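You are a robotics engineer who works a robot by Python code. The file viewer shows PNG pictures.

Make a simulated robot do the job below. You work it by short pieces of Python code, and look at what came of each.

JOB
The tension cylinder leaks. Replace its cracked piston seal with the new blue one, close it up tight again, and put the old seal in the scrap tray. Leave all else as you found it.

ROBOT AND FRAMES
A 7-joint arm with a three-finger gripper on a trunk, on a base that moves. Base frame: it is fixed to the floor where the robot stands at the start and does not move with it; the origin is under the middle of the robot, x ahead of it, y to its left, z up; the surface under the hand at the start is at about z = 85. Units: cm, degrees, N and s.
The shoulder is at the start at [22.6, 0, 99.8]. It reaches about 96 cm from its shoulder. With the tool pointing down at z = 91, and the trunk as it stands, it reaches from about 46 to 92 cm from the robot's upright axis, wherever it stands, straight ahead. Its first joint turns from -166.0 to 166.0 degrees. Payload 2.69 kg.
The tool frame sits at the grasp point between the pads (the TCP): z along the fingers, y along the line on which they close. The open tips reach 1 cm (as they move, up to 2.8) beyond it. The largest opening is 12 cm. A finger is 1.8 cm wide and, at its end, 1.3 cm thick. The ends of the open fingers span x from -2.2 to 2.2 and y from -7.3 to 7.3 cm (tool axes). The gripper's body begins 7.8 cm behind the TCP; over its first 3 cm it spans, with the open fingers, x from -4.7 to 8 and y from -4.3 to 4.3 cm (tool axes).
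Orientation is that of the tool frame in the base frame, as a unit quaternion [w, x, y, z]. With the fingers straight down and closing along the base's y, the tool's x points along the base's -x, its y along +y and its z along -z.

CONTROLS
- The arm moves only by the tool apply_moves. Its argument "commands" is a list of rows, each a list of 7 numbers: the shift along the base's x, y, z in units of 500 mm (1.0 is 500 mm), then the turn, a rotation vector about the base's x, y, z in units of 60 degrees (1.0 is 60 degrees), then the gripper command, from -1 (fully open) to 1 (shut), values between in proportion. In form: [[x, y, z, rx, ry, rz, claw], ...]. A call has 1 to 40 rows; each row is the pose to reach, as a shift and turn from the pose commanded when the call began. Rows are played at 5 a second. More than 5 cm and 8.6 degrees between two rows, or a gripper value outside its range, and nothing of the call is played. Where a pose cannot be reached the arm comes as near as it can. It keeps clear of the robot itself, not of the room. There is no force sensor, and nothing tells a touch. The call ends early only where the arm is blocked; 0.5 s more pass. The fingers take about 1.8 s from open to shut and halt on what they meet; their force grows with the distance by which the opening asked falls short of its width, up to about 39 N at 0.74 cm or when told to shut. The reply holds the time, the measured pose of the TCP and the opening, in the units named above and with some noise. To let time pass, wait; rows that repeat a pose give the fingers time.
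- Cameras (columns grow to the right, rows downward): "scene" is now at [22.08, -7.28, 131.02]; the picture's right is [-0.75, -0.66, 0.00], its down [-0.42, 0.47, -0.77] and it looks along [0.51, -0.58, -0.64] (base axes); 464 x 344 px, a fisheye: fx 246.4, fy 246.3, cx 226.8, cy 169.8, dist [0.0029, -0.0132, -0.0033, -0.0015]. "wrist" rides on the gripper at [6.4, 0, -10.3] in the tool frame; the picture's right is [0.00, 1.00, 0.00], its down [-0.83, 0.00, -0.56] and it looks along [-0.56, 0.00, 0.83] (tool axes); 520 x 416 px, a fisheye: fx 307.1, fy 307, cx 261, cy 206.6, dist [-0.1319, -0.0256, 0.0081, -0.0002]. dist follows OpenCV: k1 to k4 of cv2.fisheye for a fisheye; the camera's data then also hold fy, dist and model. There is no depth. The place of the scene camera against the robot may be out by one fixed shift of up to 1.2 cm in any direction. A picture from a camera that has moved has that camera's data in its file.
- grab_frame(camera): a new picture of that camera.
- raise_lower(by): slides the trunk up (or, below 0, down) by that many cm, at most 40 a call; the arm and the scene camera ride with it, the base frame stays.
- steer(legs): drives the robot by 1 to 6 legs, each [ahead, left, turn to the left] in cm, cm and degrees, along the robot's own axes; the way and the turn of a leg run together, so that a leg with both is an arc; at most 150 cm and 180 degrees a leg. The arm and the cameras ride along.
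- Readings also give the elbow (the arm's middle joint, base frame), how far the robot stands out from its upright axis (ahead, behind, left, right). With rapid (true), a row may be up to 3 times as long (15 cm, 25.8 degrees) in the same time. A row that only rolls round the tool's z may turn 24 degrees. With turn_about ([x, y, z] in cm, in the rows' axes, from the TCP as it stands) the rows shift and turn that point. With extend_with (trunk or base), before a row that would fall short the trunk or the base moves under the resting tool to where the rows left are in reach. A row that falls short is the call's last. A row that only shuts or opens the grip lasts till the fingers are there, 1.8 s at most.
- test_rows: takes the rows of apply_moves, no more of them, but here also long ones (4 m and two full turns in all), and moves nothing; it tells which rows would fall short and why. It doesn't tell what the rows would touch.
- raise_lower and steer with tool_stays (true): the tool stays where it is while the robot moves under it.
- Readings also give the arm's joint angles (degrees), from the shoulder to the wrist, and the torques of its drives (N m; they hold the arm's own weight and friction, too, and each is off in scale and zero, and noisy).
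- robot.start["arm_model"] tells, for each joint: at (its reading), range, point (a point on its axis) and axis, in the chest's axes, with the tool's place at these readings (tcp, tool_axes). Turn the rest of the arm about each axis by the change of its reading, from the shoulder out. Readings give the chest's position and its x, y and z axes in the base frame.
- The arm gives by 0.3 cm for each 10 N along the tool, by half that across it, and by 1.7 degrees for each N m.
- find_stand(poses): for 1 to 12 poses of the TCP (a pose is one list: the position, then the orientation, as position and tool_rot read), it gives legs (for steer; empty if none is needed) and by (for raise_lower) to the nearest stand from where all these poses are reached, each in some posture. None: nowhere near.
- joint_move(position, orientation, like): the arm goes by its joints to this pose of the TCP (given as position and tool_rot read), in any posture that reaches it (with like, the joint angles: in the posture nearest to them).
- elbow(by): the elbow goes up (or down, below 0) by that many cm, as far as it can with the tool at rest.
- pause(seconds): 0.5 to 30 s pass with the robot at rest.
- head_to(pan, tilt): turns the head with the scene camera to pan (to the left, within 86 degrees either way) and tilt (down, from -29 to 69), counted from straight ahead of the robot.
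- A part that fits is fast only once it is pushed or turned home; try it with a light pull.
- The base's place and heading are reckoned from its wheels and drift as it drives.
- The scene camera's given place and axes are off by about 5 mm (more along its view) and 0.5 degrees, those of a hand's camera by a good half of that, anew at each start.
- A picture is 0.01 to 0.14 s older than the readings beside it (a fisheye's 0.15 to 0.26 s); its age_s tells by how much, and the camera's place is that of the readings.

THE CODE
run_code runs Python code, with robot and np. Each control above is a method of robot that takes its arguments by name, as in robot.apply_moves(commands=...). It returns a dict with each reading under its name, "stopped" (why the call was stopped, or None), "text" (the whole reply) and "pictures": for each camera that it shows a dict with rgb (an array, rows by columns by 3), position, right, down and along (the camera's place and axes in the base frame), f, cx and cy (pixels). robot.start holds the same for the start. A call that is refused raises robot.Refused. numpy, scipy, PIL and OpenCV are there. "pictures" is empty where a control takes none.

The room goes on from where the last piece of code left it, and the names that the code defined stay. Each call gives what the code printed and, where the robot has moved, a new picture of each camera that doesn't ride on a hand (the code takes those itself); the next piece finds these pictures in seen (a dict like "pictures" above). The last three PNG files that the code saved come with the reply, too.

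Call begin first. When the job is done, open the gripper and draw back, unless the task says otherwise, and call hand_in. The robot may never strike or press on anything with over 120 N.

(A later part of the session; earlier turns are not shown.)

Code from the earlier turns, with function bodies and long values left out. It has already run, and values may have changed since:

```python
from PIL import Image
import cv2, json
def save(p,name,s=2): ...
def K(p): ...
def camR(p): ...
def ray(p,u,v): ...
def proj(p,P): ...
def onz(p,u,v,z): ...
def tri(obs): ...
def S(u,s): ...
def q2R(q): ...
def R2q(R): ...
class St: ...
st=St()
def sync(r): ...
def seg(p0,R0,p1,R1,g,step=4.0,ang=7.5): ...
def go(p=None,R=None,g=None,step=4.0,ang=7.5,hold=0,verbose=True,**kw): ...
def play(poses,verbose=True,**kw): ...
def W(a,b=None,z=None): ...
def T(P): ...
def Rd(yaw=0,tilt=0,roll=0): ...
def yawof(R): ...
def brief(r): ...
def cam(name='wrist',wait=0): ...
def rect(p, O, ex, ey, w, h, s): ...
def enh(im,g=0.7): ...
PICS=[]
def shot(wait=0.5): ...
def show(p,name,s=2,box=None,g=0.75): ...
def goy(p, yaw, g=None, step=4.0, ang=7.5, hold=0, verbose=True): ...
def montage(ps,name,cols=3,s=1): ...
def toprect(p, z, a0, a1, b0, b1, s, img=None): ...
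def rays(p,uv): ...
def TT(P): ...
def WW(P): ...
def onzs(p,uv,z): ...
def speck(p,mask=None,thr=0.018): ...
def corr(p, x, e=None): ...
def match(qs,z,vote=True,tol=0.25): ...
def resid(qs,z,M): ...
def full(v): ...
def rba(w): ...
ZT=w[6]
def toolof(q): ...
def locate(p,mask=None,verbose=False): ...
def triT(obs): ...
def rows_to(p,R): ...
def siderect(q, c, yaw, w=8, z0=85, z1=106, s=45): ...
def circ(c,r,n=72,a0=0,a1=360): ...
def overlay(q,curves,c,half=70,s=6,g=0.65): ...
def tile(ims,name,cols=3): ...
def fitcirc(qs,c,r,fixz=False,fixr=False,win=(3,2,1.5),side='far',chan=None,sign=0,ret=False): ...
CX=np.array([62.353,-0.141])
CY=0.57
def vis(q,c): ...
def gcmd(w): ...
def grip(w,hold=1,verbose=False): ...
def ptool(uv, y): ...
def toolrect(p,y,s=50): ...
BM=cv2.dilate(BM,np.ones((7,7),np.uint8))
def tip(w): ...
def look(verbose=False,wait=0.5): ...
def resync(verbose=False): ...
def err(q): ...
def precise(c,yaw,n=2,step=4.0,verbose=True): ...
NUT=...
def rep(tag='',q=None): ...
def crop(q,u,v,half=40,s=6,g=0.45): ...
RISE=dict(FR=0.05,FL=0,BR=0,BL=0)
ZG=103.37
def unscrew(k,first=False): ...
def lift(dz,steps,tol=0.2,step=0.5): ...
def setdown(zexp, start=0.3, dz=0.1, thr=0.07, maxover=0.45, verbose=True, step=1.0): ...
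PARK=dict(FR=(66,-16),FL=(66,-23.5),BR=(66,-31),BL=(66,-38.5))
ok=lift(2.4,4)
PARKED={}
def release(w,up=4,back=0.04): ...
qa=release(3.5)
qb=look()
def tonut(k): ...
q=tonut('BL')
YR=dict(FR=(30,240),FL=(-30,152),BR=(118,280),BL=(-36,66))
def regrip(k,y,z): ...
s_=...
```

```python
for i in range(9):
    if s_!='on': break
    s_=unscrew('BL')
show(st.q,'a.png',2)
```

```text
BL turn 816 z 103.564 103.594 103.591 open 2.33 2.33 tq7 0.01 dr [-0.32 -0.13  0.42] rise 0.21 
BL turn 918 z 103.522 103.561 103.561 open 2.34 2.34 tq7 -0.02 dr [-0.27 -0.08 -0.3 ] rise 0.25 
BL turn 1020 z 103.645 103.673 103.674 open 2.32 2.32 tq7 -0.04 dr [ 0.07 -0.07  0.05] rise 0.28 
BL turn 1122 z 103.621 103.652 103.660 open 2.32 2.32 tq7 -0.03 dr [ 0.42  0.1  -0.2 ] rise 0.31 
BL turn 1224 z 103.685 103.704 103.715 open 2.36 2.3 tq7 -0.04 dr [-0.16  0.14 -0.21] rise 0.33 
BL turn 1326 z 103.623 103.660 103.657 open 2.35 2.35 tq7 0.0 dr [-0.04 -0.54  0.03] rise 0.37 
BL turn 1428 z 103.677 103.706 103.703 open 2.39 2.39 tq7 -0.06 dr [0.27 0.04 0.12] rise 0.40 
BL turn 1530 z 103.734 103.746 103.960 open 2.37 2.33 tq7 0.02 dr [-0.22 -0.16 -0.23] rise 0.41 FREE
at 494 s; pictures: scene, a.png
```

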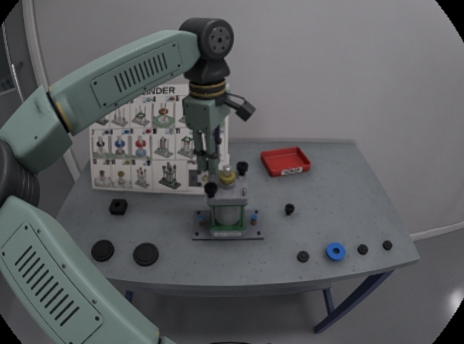

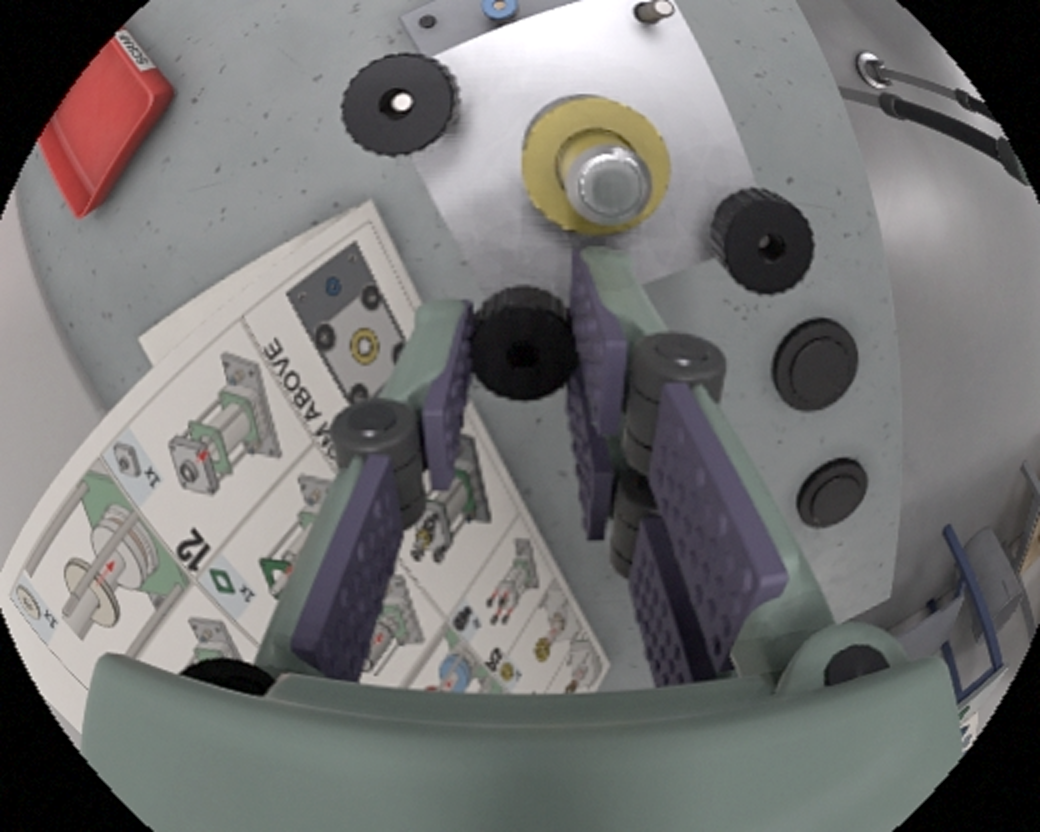

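```python
def parknut(k,h):
    if not lift(2.4,3): return False
    c=TT(st.p); goy(W(c[0],c[1],110),st.yaw,step=1.5,verbose=False); goy(W(*PARK[k],109.5),90,verbose=False)
    if not st.ok: return False
    q=precise((*PARK[k],ZT+h+1.0),90)
    if q is None: return False
    q=setdown(ZT+h)
    if q is None: return False
    PARKED[k]=q['P'].copy()
    qa=release(3.5); qb=look(); tile([overlay(x,[circ((*PARKED[k][:2],ZT+2.56),1.25,24)],(*PARKED[k][:2],87),half=65,s=4) for x in (qa,qb)],'park.png',cols=2)
    return True
def tonut(k):
    y0=YR[k][0]; c=NUT[k]
    p=TT(st.p); goy(W(p[0],p[1],108.5),st.yaw,verbose=False); goy(W(*c,108.5),max(y0,0),verbose=False); grip(3.0)
    goy(W(*c,107.5),max(y0,0),verbose=False)
    precise((*c,ZG+RISE[k]+1.7),y0,step=1.5); return precise((*c,ZG+RISE[k]),y0,step=0.8)
PARK=dict(FR=(66,-16),BL=(66,-23.5),FL=(66,-31),BR=(59.5,-37.5))
if parknut('BL',4.22):
    q=tonut('FL'); show(q,'b.png',2)
```

```text
lift 0.80 d [-0.01 -0.1  -0.12] dr [-0.19 -0.21 -0.3 ] open 2.33 n 66
 lift 1.60 d [ 0.02 -0.01 -0.02] dr [-0.23 -0.21 -0.3 ] open 2.33 n 66
 lift 2.40 d [-0.09  0.01 -0.03] dr [-0.24 -0.2  -0.3 ] open 2.33 n 66
at [ 65.98 -23.53  90.23] off [-0.02 -0.03 -0.03] rot [-0.03  0.14 -0.11] n 90 j [-25, 107, 88, 102, 73, 88, 13]
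 contact at z 89.258 (expected 89.262) defl 0.15 P [ 65.98 -23.57  89.26] dr [ 0.12  0.07 -0.07]
at [ 59.19   2.97 105.09] off [ 0.07 -0.06  0.02] rot [ 0.08 -0.02 -0.04] n 116 j [-67, 108, 60, 114, 60, 108, 153]
at [ 59.14   3.05 103.42] off [0.02 0.02 0.05] rot [ 0.11 -0.02 -0.03] n 118 j [-68, 107, 61, 116, 61, 107, 153]
at 526 s; pictures: scene, park.png, b.png
```

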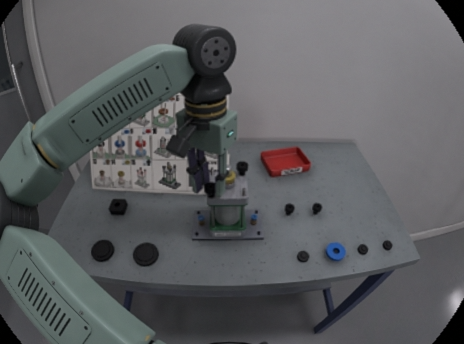

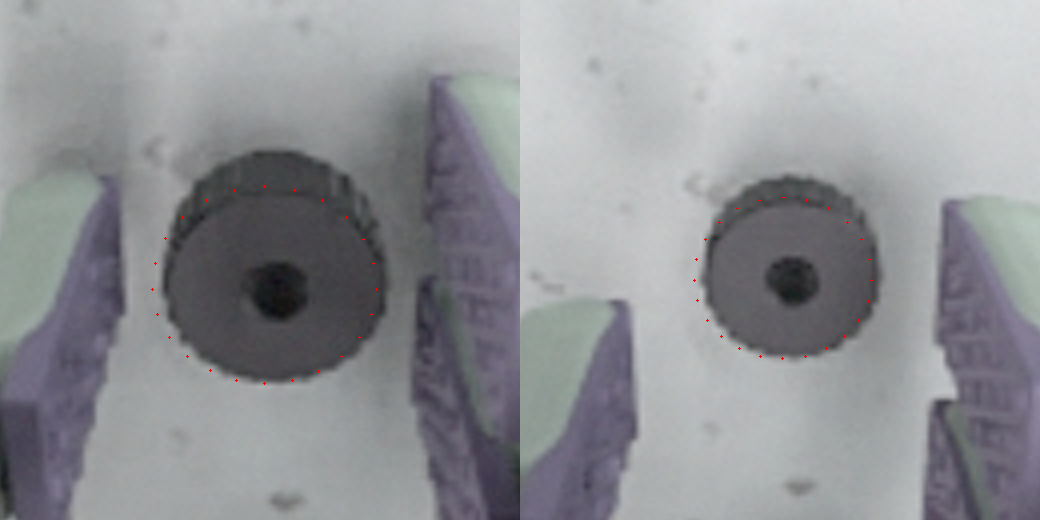

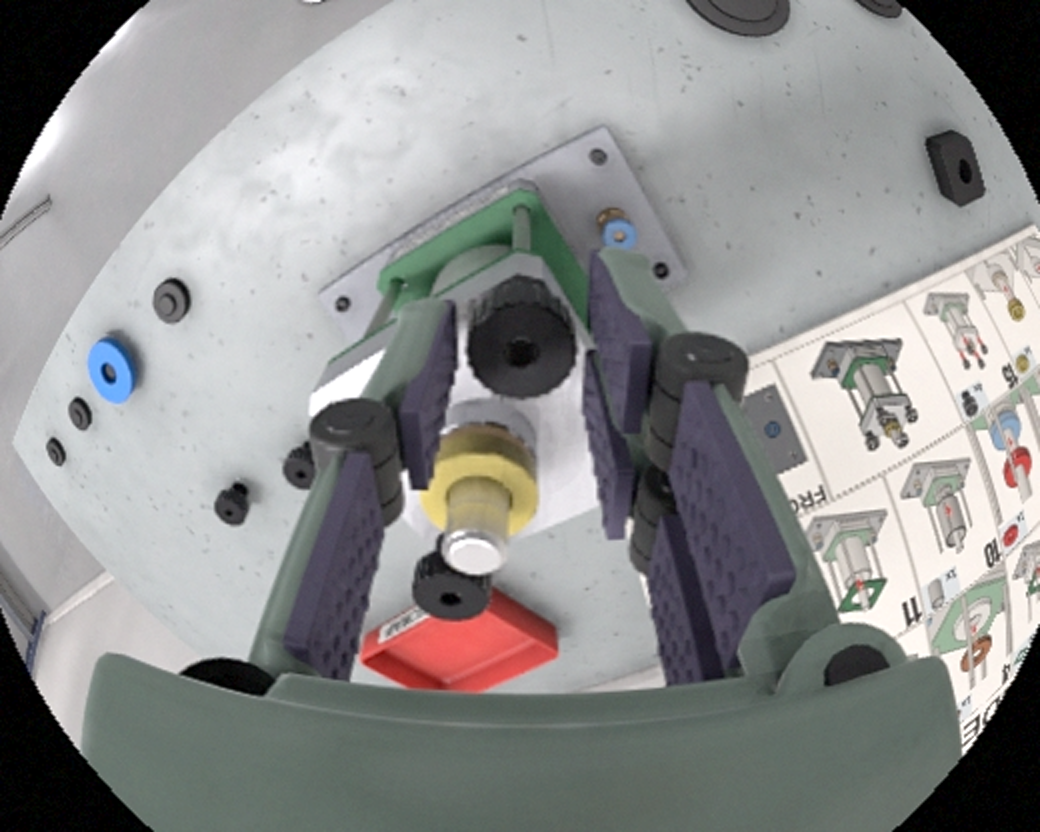

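```python
_un=unscrew
def unscrew_all(k):
    s_=unscrew(k,first=True)
    for i in range(11):
        if s_!='on': break
        s_=unscrew(k)
    return s_
s_=unscrew_all('FL'); show(st.q,'a.png',2)
print(s_, PICS[-3]['tp'], [round(float(locate(p,BM)['P'][2]),3) for p in PICS[-3:]])
```

```text
FL turn 182 z 103.407 103.451 103.449 open 2.33 2.33 tq7 -0.09 dr [ 0.28 -0.16  0.31] rise 0.04 
FL turn 364 z 103.372 103.426 103.421 open 2.32 2.32 tq7 0.01 dr [ 0.23 -0.01 -0.11] rise 0.10 
FL turn 546 z 103.490 103.544 103.548 open 2.38 2.31 tq7 0.02 dr [-0.03 -0.13  0.23] rise 0.15 
FL turn 728 z 103.568 103.619 103.617 open 2.33 2.33 tq7 0.06 dr [0.29 0.01 0.45] rise 0.20 
FL turn 910 z 103.601 103.652 103.660 open 2.33 2.33 tq7 0.03 dr [0.24 0.21 0.18] rise 0.25 
FL turn 1092 z 103.620 103.680 103.680 open 2.28 2.28 tq7 0.03 dr [0.13 0.41 0.18] rise 0.31 
FL turn 1274 z 103.728 103.775 103.780 open 2.33 2.33 tq7 0.04 dr [ 0.35 -0.1   0.3 ] rise 0.36 
FL turn 1456 z 103.682 103.791 103.970 open 2.3 2.3 tq7 0.08 dr [-0.25 -0.1   0.04] rise 0.46 FREE
free [ 54.84 -37.   103.59] [103.682, 103.791, 103.97]
at 647 s; pictures: scene, a.png
```

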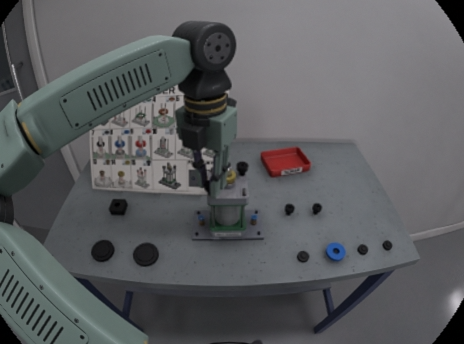

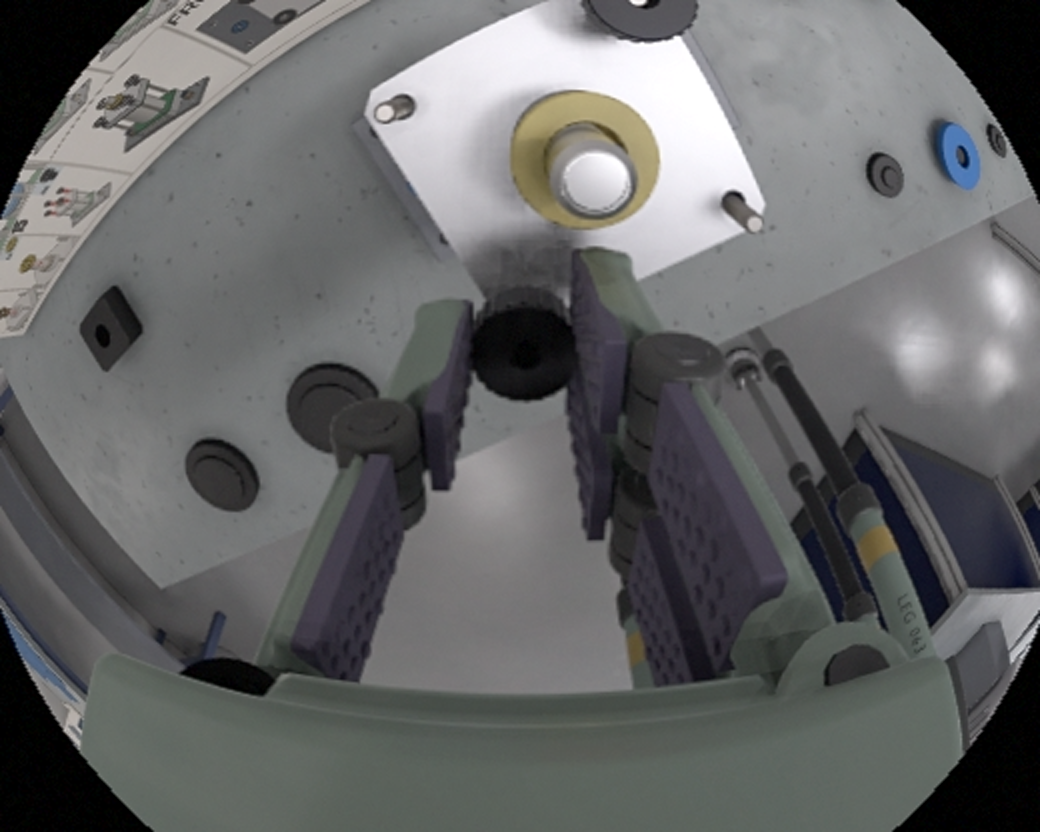

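```python
PARK['BR']=(66,-38.5)
if parknut('FL',4.21):
    q=tonut('BR'); show(q,'b.png',2)
    s_=unscrew_all('BR'); show(st.q,'a.png',2)
    print(s_, [round(float(locate(p,BM)['P'][2]),3) for p in PICS[-3:]])
```

```text
lift 0.80 d [-0.01  0.04 -0.1 ] dr [-0.16 -0.04 -0.29] open 2.3 n 76
 lift 1.60 d [-0.01 -0.02 -0.01] dr [-0.18  0.22 -0.29] open 2.3 n 73
 lift 2.40 d [-0.01 -0.03 -0.02] dr [-0.16  0.21 -0.3 ] open 2.3 n 72
at [ 66.03 -31.06  90.24] off [ 0.03 -0.06 -0.01] rot [ 0.24  0.03 -0.31] n 79 j [-13, 105, 89, 93, 75, 91, 10]
 contact at z 89.253 (expected 89.252) defl 0.10 P [ 66.05 -30.96  89.25] dr [ 0.26  0.   -0.29]
at [ 65.6   -3.28 105.09] off [0.02 0.03 0.02] rot [-0.36  0.    0.14] n 93 j [-53, 112, 68, 103, 63, 105, 4]
at [ 65.61  -3.35 103.39] off [ 0.03 -0.04  0.02] rot [ 0.16  0.01 -0.36] n 91 j [-53, 111, 69, 105, 64, 104, 4]
BR turn 162 z 103.383 103.434 103.434 open 2.3 2.3 tq7 0.02 dr [-0.04  0.17  0.04] rise 0.05 
BR turn 324 z 103.379 103.429 103.435 open 2.32 2.32 tq7 0.07 dr [ 0.    0.31 -0.09] rise 0.10 
BR turn 486 z 103.415 103.449 103.456 open 2.33 2.33 tq7 0.02 dr [0.37 0.05 0.4 ] rise 0.13 
BR turn 648 z 103.470 103.517 103.521 open 2.33 2.33 tq7 0.02 dr [0.07 0.52 0.02] rise 0.18 
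BR turn 810 z 103.530 103.585 103.587 open 2.31 2.31 tq7 0.0 dr [-0.37  0.09 -0.22] rise 0.24 
BR turn 972 z 103.494 103.546 103.554 open 2.3 2.3 tq7 0.02 dr [0.4  0.27 0.04] rise 0.29 
BR turn 1134 z 103.711 103.770 103.767 open 2.32 2.32 tq7 0.04 dr [-0.05 -0.17  0.37] rise 0.35 
BR turn 1296 z 103.690 103.743 103.744 open 2.33 2.33 tq7 -0.01 dr [-0.18  0.12  0.14] rise 0.40 
BR turn 1458 z 103.836 103.881 104.065 open 2.3 2.3 tq7 0.09 dr [ 0.36  0.12 -0.2 ] rise 0.45 FREE
free [103.836, 103.881, 104.065]
at 808 s; pictures: scene, park.png, b.png, a.png
```

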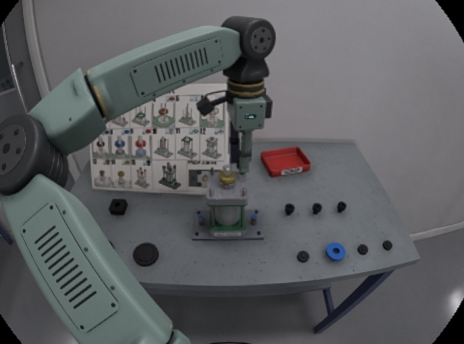

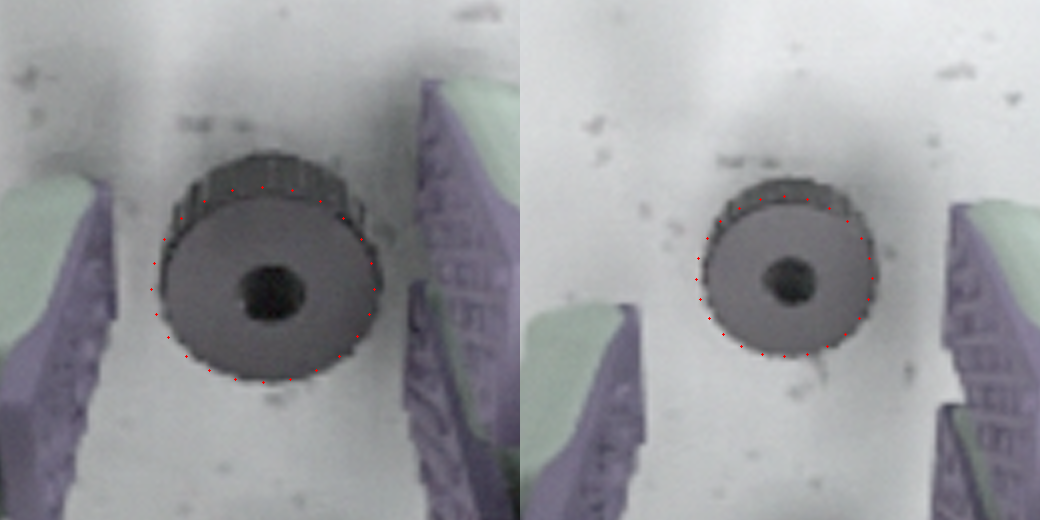

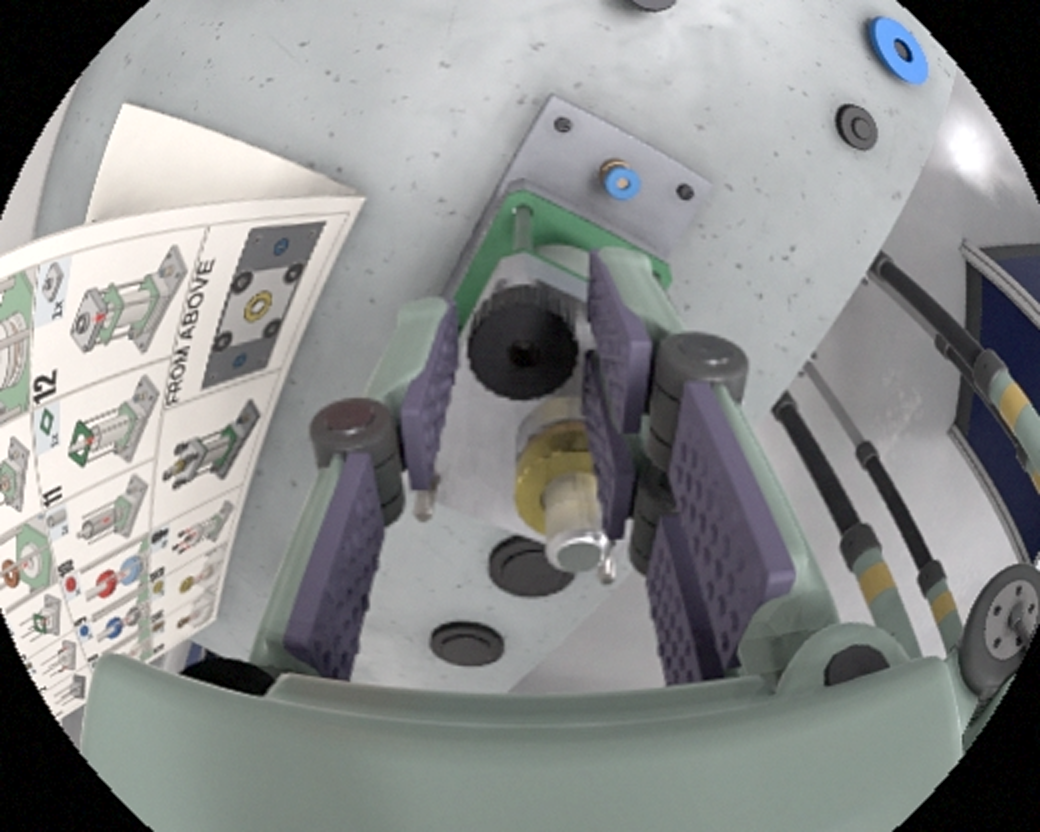

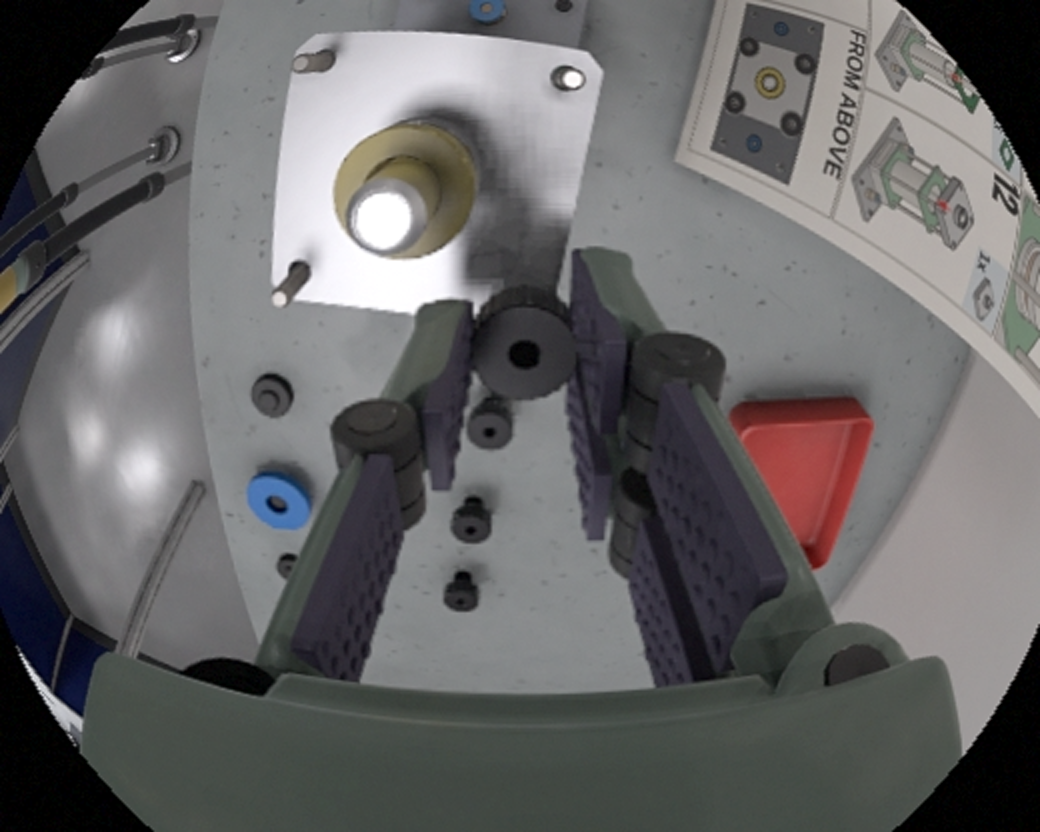

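```python
if parknut('BR',4.35):
    grip(9)
    goy(W(64,-30,104),90,verbose=False)
    go(W(62.2,-13,100),Rd(90,24)); s1=look(True)
    goy(W(60,-14,110),90,verbose=False)
    V=[]
    for y in [90,180,45,0]:
        c=np.array([*CX,109.])-2*np.array([np.cos(np.radians(y)),np.sin(np.radians(y)),0])
        goy(W(c),y,verbose=False); V.append(look())
    Image.fromarray(siderect(s1,CX,90,w=6,z0=95,z1=105,s=100)).save('a.png')
    TR={k:fitcirc(V,(*NUT[k],100.8),0.23,side='all',win=(3,2,1.5)) for k in NUT}
    tile([overlay(q,[circ(k[:3],k[3],12) for k in TR.values()],(*CX,100.5),half=85,s=4) for q in V],'b.png',cols=2)
```

```text
lift 0.80 d [ 0.02 -0.01  0.01] dr [ 0.29  0.11 -0.26] open 2.3 n 65
 lift 1.60 d [ 0.01 -0.03 -0.  ] dr [ 0.25  0.09 -0.28] open 2.3 n 73
 lift 2.40 d [ 0.03 -0.01 -0.02] dr [ 0.26  0.14 -0.25] open 2.3 n 69
at [ 66.01 -38.53  90.4 ] off [ 0.01 -0.03  0.01] rot [-0.2  -0.18  0.11] n 86 j [0, 98, 83, 82, 83, 98, 7]
 contact at z 89.386 (expected 89.392) defl 0.07 P [ 65.92 -38.55  89.39] dr [-0.19 -0.18  0.12]
t 834.2 T[ 61.98 -13.13 100.2 ] yaw 90.2 zax [0.006, 0.402, -0.915] open 8.99 j [-29, 115, 80, 106, 68, 115, 11] tq [0.0, 19.38, -9.57, -2.68, 0.01, 0.93, 0.01] stop None
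loc n 93 e [-0.03 -0.05 -0.07  0.06  0.02 -0.08] tool [ 62.09 -13.05 100.27] minus cmd [-0.11 -0.05  0.27] rot err [-0.05 -0.37  0.02]
circle [59.217, -3.367, 100.85, 0.303] n 193 med 0.21
circle [59.157, 3.045, 100.913, 0.271] n 201 med 0.33
circle [65.471, -3.346, 101.02, 0.247] n 204 med 0.55
circle [65.537, 3.071, 100.837, 0.304] n 146 med 0.31
at 849 s; pictures: scene, park.png, a.png, b.png
```

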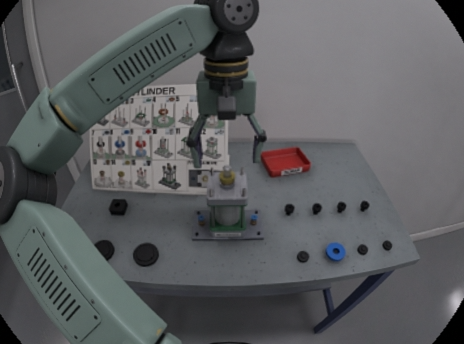

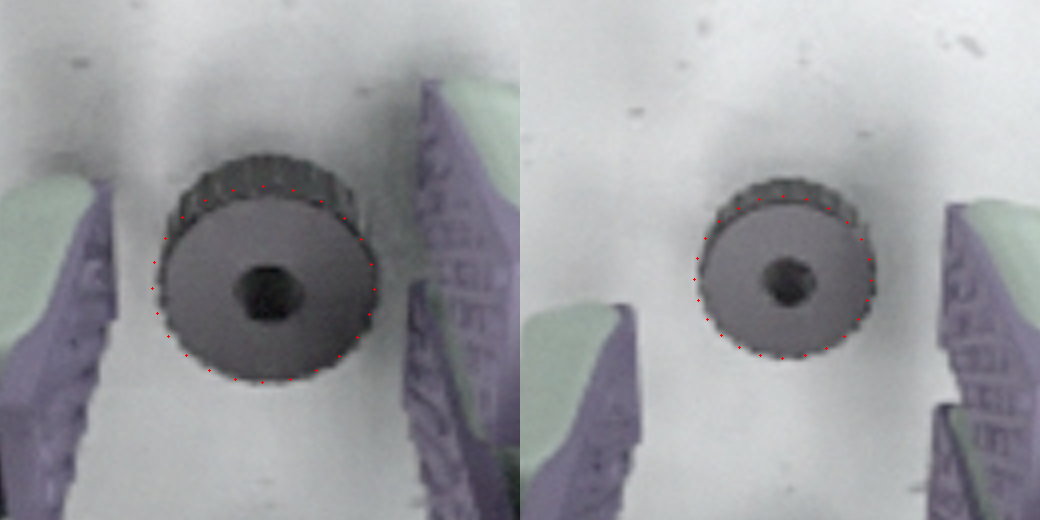

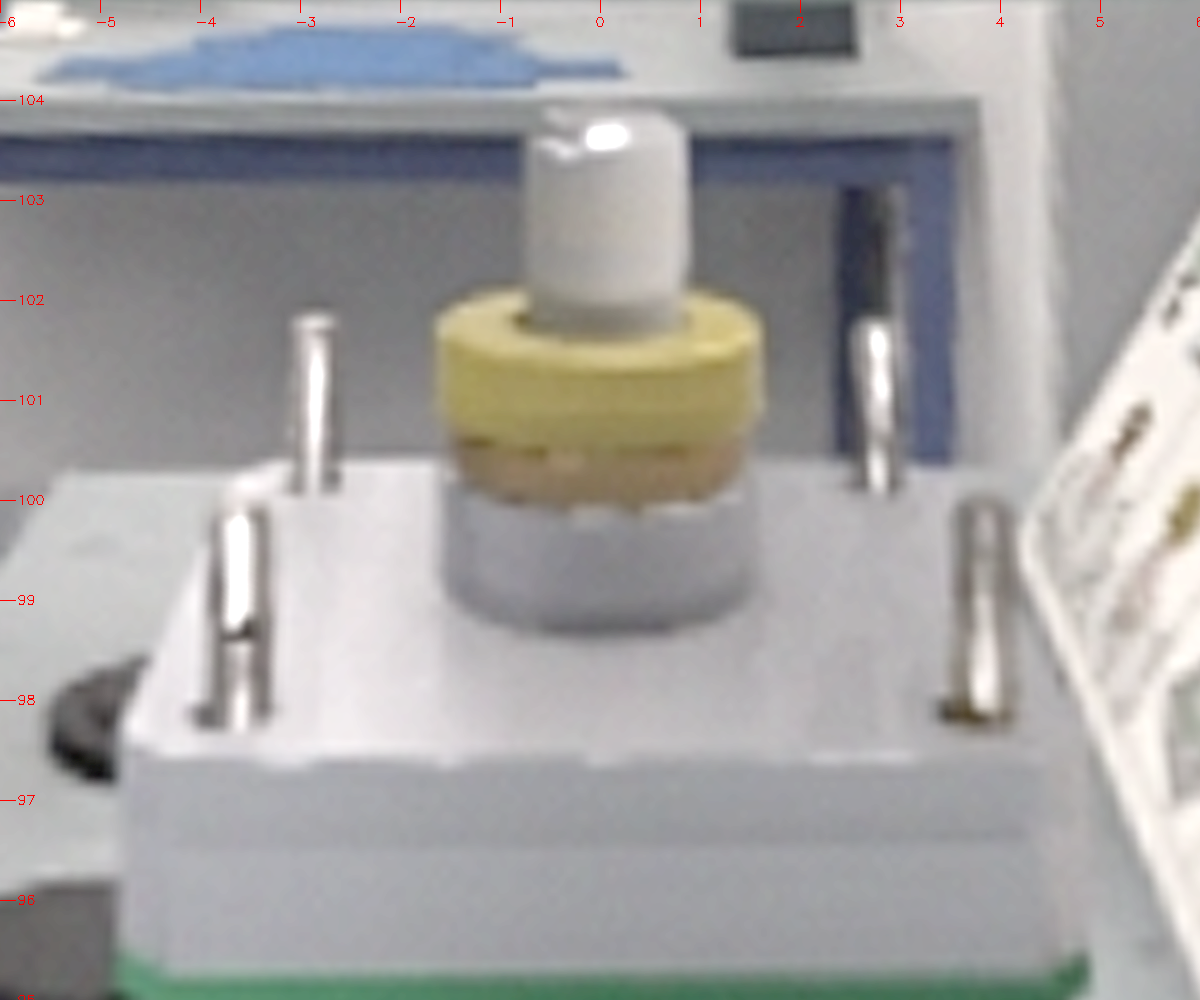

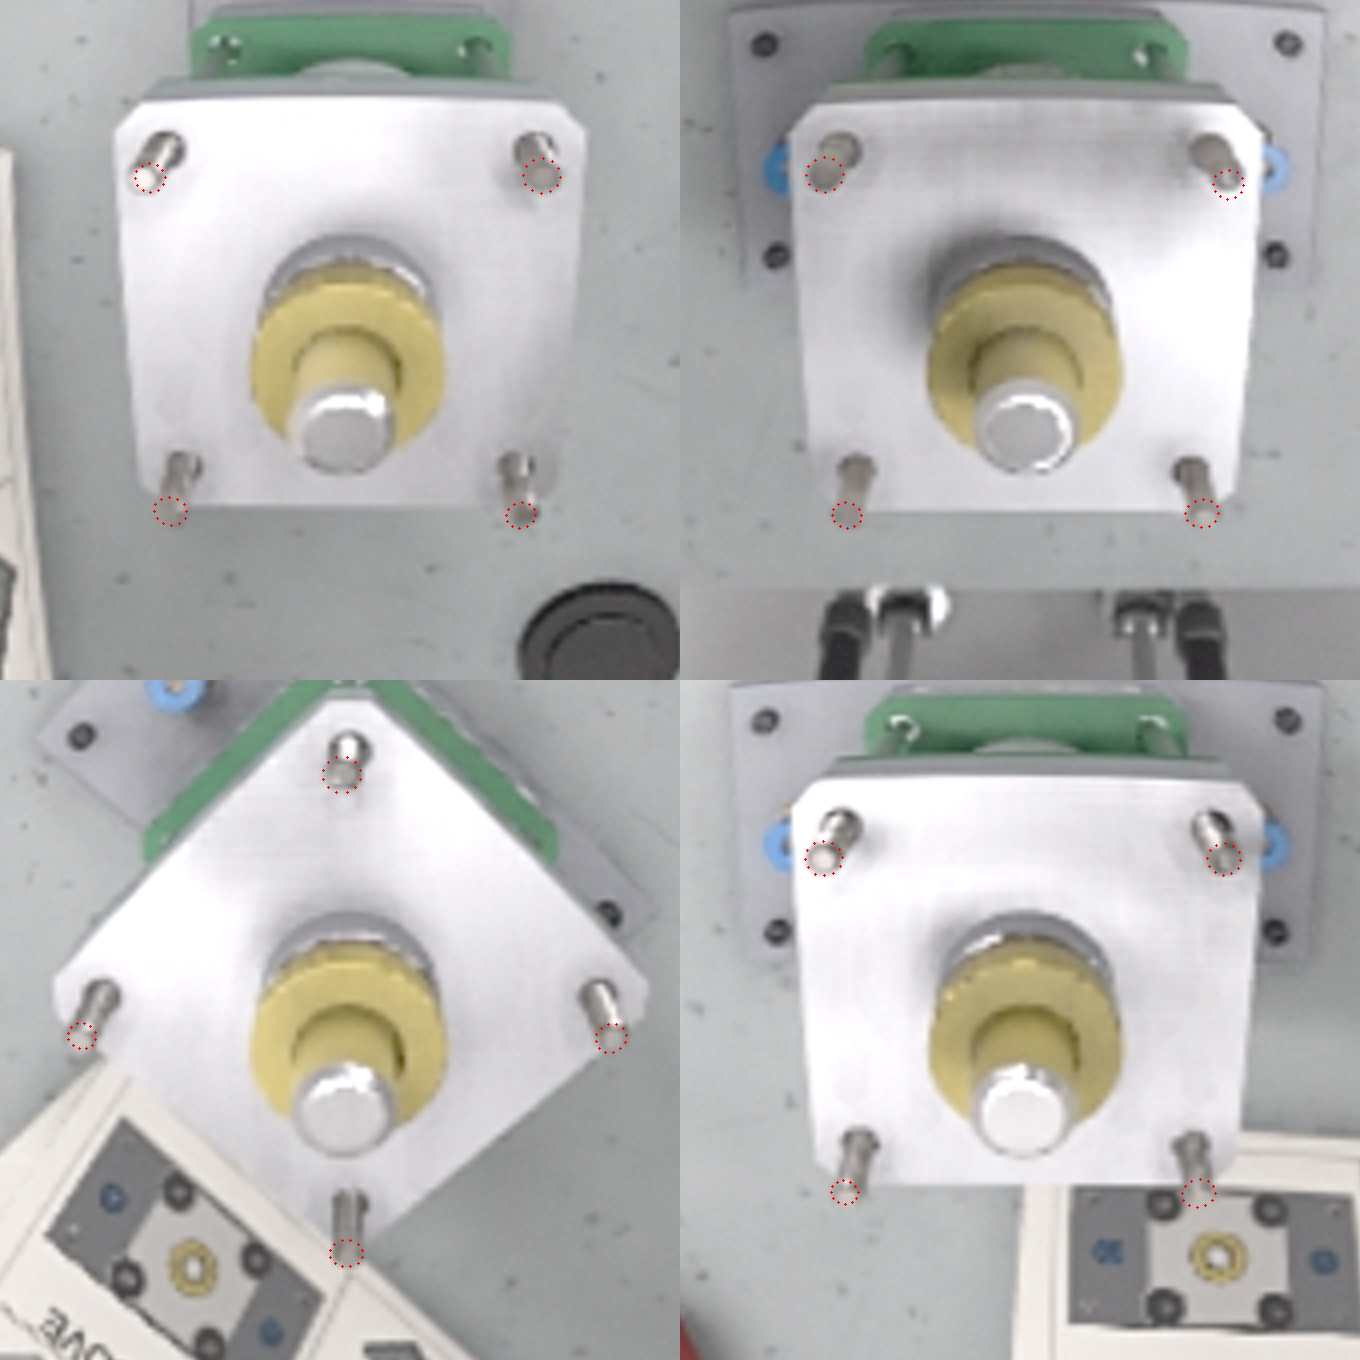

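```python
YC=90+CY
grip(4.2); goy(W(*CX,108),YC,verbose=False)
precise((*CX,105.3),YC,step=1.5); q=precise((*CX,103.75),YC,step=0.8)
grip(2.7); qg=rep('grip')
ok=lift(0.6,3); q=look(); tile([overlay(x,[],(*CX,101.5),half=65,s=5) for x in (qg,q)],'a.png',cols=2)
```

```text
at [ 62.35  -0.07 105.33] off [-0.01  0.07  0.03] rot [-0.13 -0.18 -0.12] n 88 j [-64, 117, 67, 109, 57, 100, 36]
at [ 62.31  -0.16 103.76] off [-0.04 -0.02  0.01] rot [ 0.18  0.16 -0.12] n 86 j [-64, 116, 68, 110, 58, 99, 35]
grip P [ 62.33  -0.16 103.77] d [-0.02 -0.02  0.02] dr [ 0.17  0.19 -0.04] open 3.12 tq [0.11, 16.66, -9.48, -3.58, -0.1, 0.1, 0.03] n 81
 lift 0.20 d [-0.02 -0.01 -0.15] dr [ 0.18  0.19 -0.06] open 3.12 n 84
 lift 0.40 d [ 0.05 -0.01 -0.17] dr [ 0.19  0.23 -0.08] open 3.12 n 84
 lift 0.60 d [ 0.02  0.03 -0.15] dr [ 0.11  0.23 -0.06] open 3.12 n 83
at 864 s; pictures: scene, a.png
```

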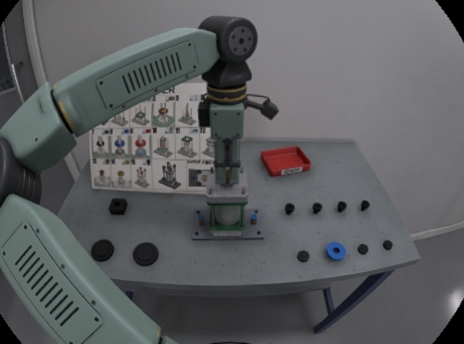

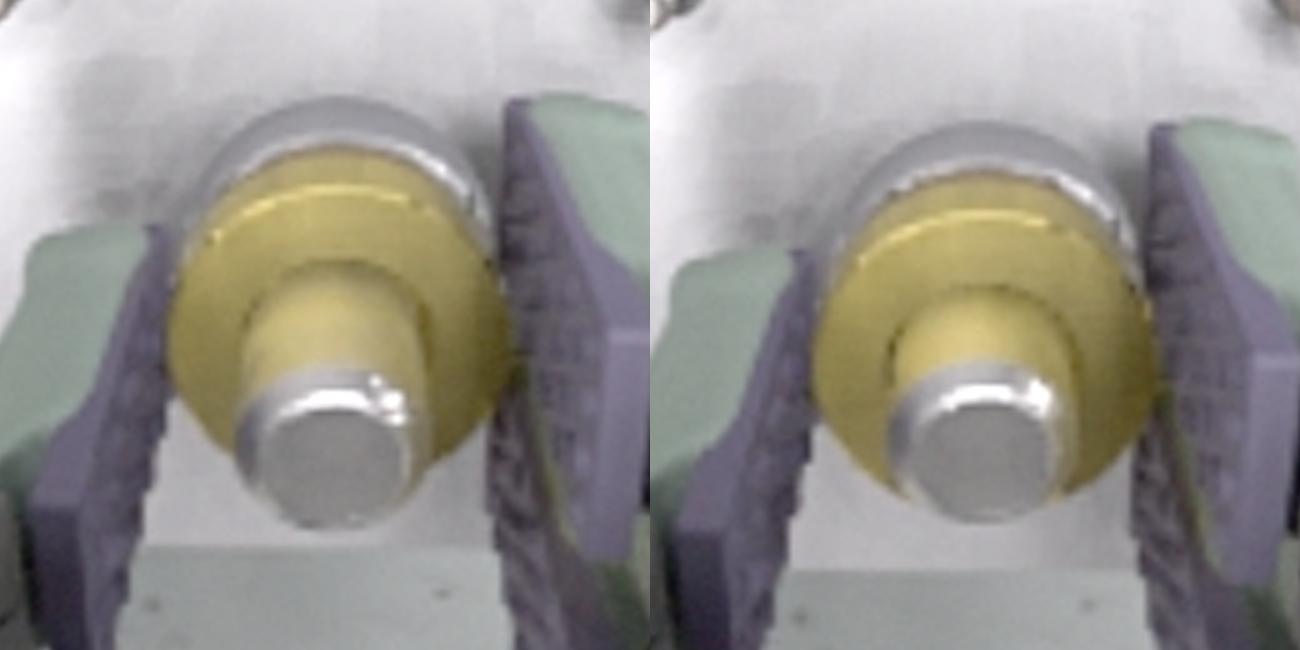

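```python
ok=lift(3.2,8,tol=0.35); q=look(); tile([overlay(x,[circ((*CX,103.89),0.6,24)],(*CX,102.5),half=65,s=5) for x in (locate(PICS[-7],BM),q)],'a.png',cols=2)
```

```text
lift 0.40 d [ 0.03  0.02 -0.17] dr [ 0.18  0.17 -0.1 ] open 3.12 n 77
 lift 0.80 d [-0.03  0.02 -0.09] dr [ 0.14  0.01 -0.05] open 3.12 n 77
 lift 1.20 d [ 0.01  0.   -0.12] dr [ 0.19  0.04 -0.05] open 3.12 n 78
 lift 1.60 d [-0.01  0.03  0.02] dr [ 0.15  0.05 -0.04] open 3.12 n 82
 lift 2.00 d [ 0.02  0.01 -0.02] dr [ 0.19  0.07 -0.03] open 3.12 n 78
 lift 2.40 d [ 0.04  0.01 -0.04] dr [ 0.17  0.08 -0.05] open 3.12 n 75
 lift 2.80 d [-0.02  0.02 -0.08] dr [ 0.14  0.07 -0.03] open 3.12 n 75
 lift 3.20 d [ 0.02 -0.06 -0.05] dr [ 0.13  0.07 -0.05] open 3.12 n 73
at 872 s; pictures: scene, a.png
```

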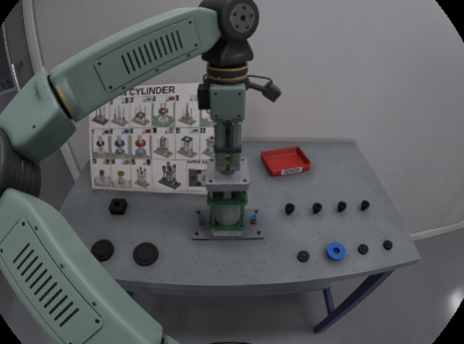

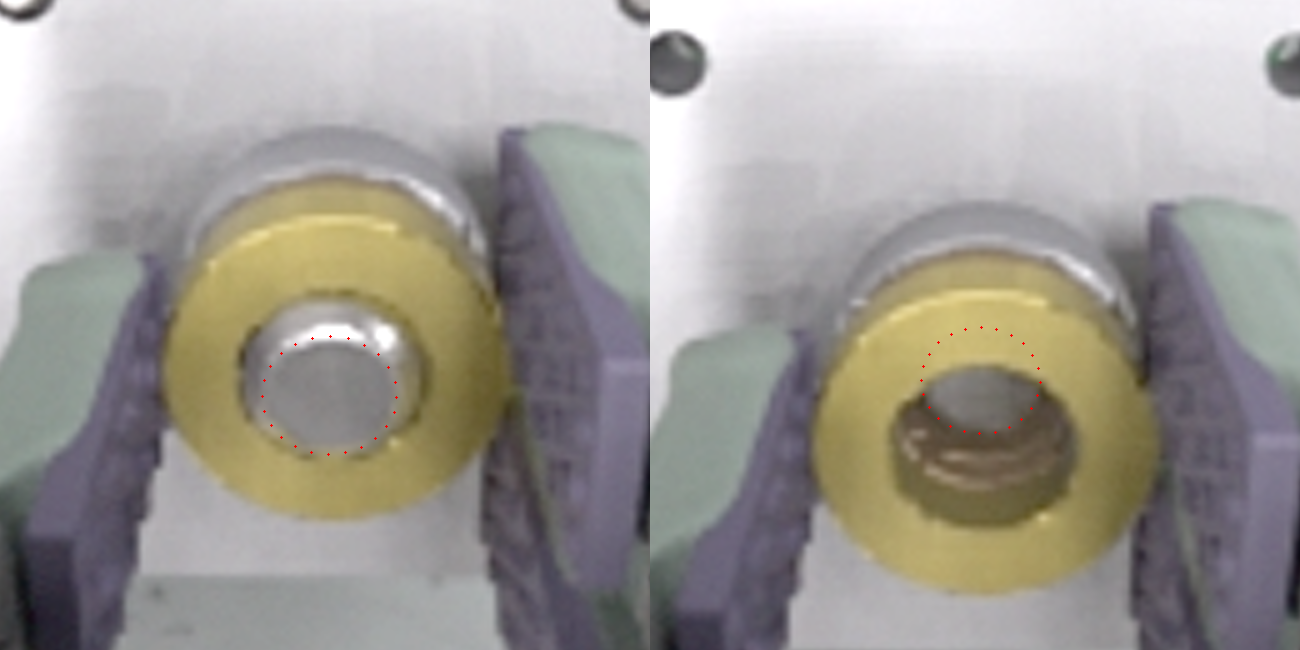

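```python
def scrop(c,name=None,half=55,s=8):
    p=cam('scene'); u,v=proj(p,W(*c)).astype(int)
    im=enh(np.asarray(p['rgb']),0.7); Mx=np.array([[s,0,-(u-half)*s+(s-1)/2],[0,s,-(v-half)*s+(s-1)/2]],float)
    im=cv2.warpAffine(im,Mx,(2*half*s,2*half*s),flags=cv2.INTER_CUBIC)
    if name: Image.fromarray(im).save(name)
    return im
a=scrop((*CX,100),s=7)
ok=lift(5.6,7,tol=0.35,step=0.4); q=look(); show(q,'b.png',2)
b=scrop((*CX,100),s=7); tile([a,b],'a.png',cols=2)
```

```text
lift 0.80 d [ 0.03 -0.06  0.01] dr [ 0.16  0.   -0.02] open 3.12 n 75
 lift 1.60 d [-0.01 -0.05 -0.04] dr [ 0.15  0.06 -0.03] open 3.12 n 79
 lift 2.40 d [ 0.05  0.04 -0.01] dr [ 0.12  0.05 -0.  ] open 3.12 n 77
 lift 3.20 d [-0.   -0.   -0.05] dr [ 0.21  0.05 -0.04] open 3.12 n 65
 lift 4.00 d [ 0.06  0.07 -0.09] dr [ 0.13  0.07 -0.02] open 3.12 n 66
 lift 4.80 d [ 0.01  0.03 -0.04] dr [ 0.21  0.04 -0.05] open 3.12 n 63
 lift 5.60 d [-0.06  0.08 -0.09] dr [ 0.13  0.01 -0.05] open 3.12 n 58
at 882 s; pictures: scene, b.png, a.png
```

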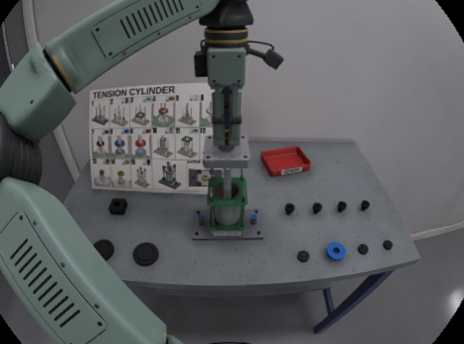

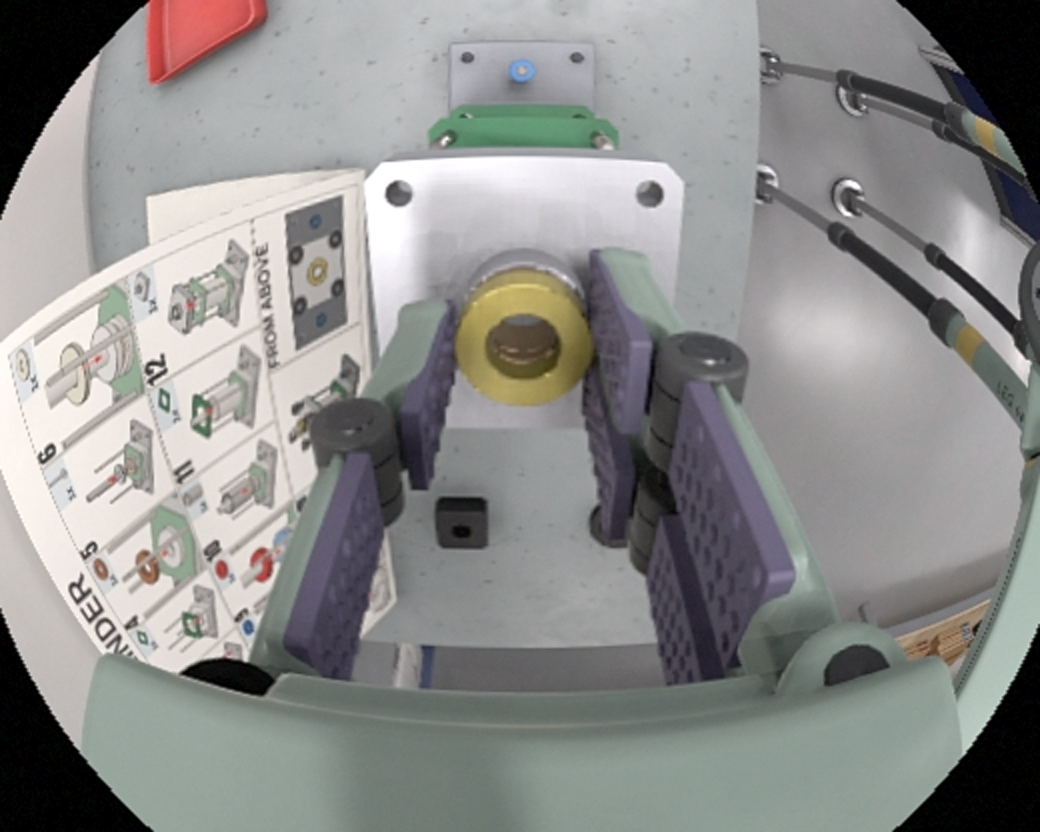

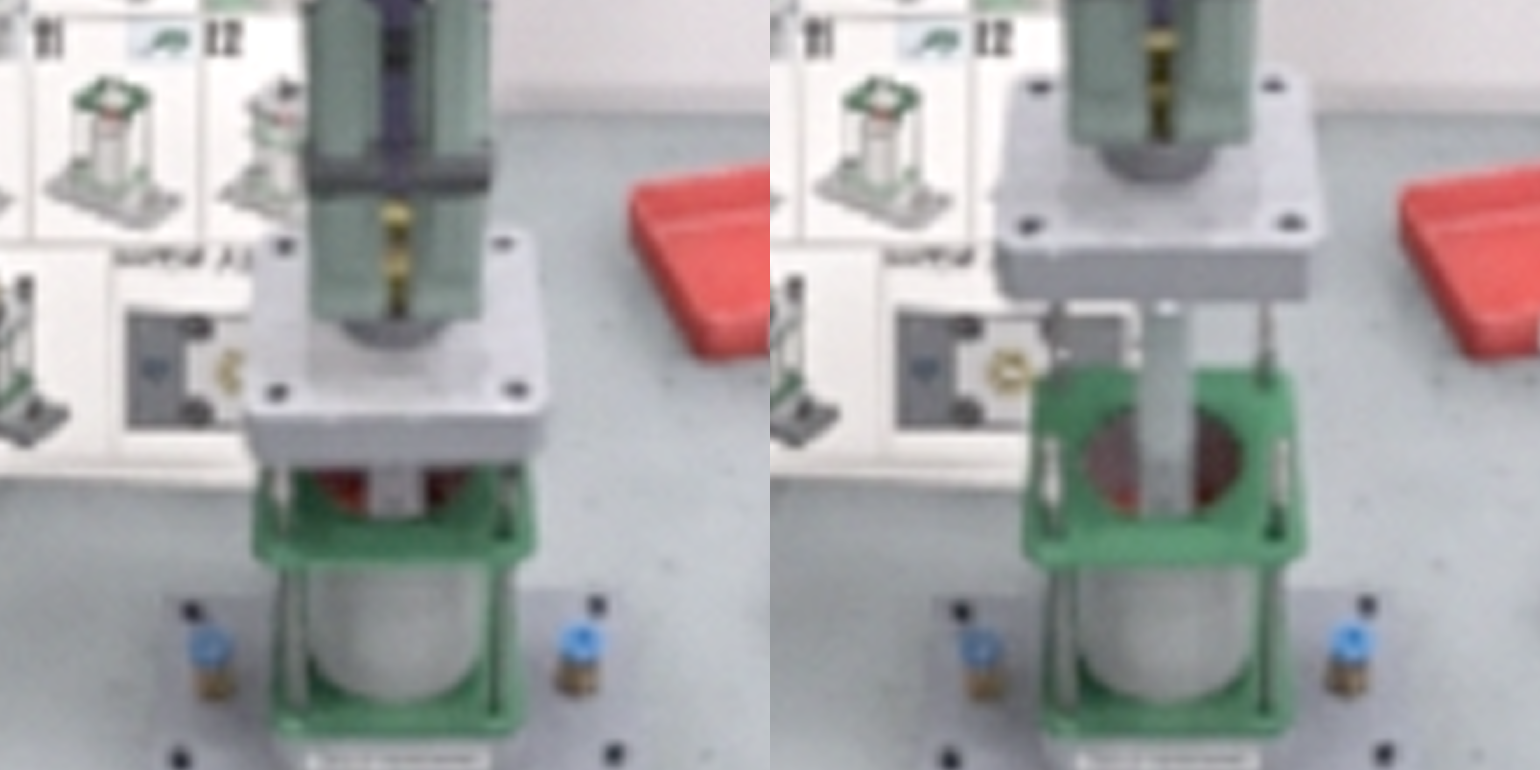

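```python
HP=(64,16.5)
goy(st.p+[0,0,1.0],YC,step=0.5,verbose=False)
goy(W(*HP,114),YC,step=0.8); 
goy(W(*HP,ZT+6.49+2.5),YC,step=1.0)
q=precise((*HP,ZT+6.49+2.0),YC,step=0.5)
q=setdown(ZT+6.49,start=1.6,dz=0.12,step=0.5)
show(look(),'a.png',2)
```

```text
t 887.1 T[ 64.18  16.6  114.06] yaw 90.7 zax [-0.002, 0.004, -1.0] open 3.12 j [-73, 117, 63, 88, 61, 115, 61] tq [-0.24, 20.34, -10.89, -2.89, 0.13, -0.07, 0.06] stop None
t 891.4 T[64.12 16.52 93.97] yaw 90.7 zax [-0.002, 0.004, -1.0] open 3.12 j [-79, 104, 78, 110, 73, 96, 56] tq [-0.19, 20.07, -12.8, -1.84, 0.02, -0.1, -0.06] stop None
at [64.02 16.45 93.53] off [ 0.02 -0.05 -0.  ] rot [-0.39  0.12 -0.03] n 48 j [-79, 104, 78, 110, 73, 96, 56]
 contact at z 92.350 (expected 91.532) defl 0.09 P [63.93 16.48 92.35] dr [-0.37  0.07 -0.01]
at 903 s; pictures: scene, a.png
```

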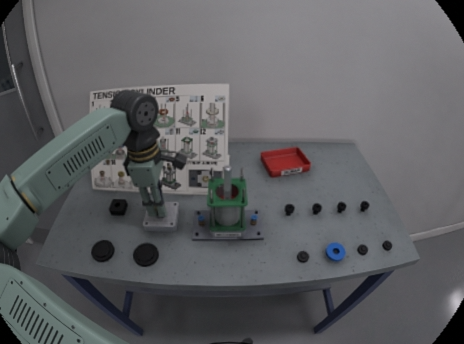

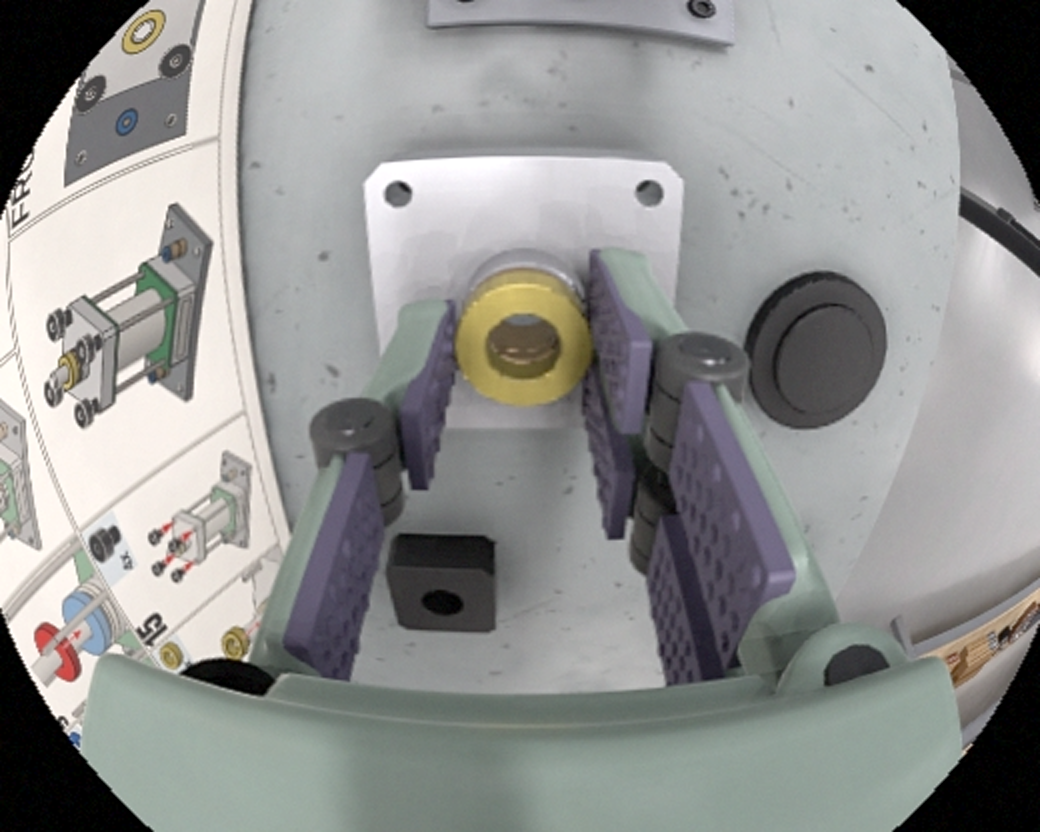

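```python
HEADQ=look(); HEADP=HEADQ['P'].copy()
qa=release(4.5,up=5,back=-0.03); grip(10)
hq=look()
goy(W(63,14,110),YC,verbose=False)
V=[]
for y in [90,45,0]:
    c=np.array([*CX,108.5])-(-1.0)*np.array([np.cos(np.radians(y)),np.sin(np.radians(y)),0])
    goy(W(c),y,verbose=False); V.append(look())
tile([overlay(q,[],(*CX,96.5),half=80,s=4) for q in V]+[overlay(hq,[],(*HP,88),half=80,s=4)],'a.png',cols=2)
```

```text
at 915 s; pictures: scene, a.png
```

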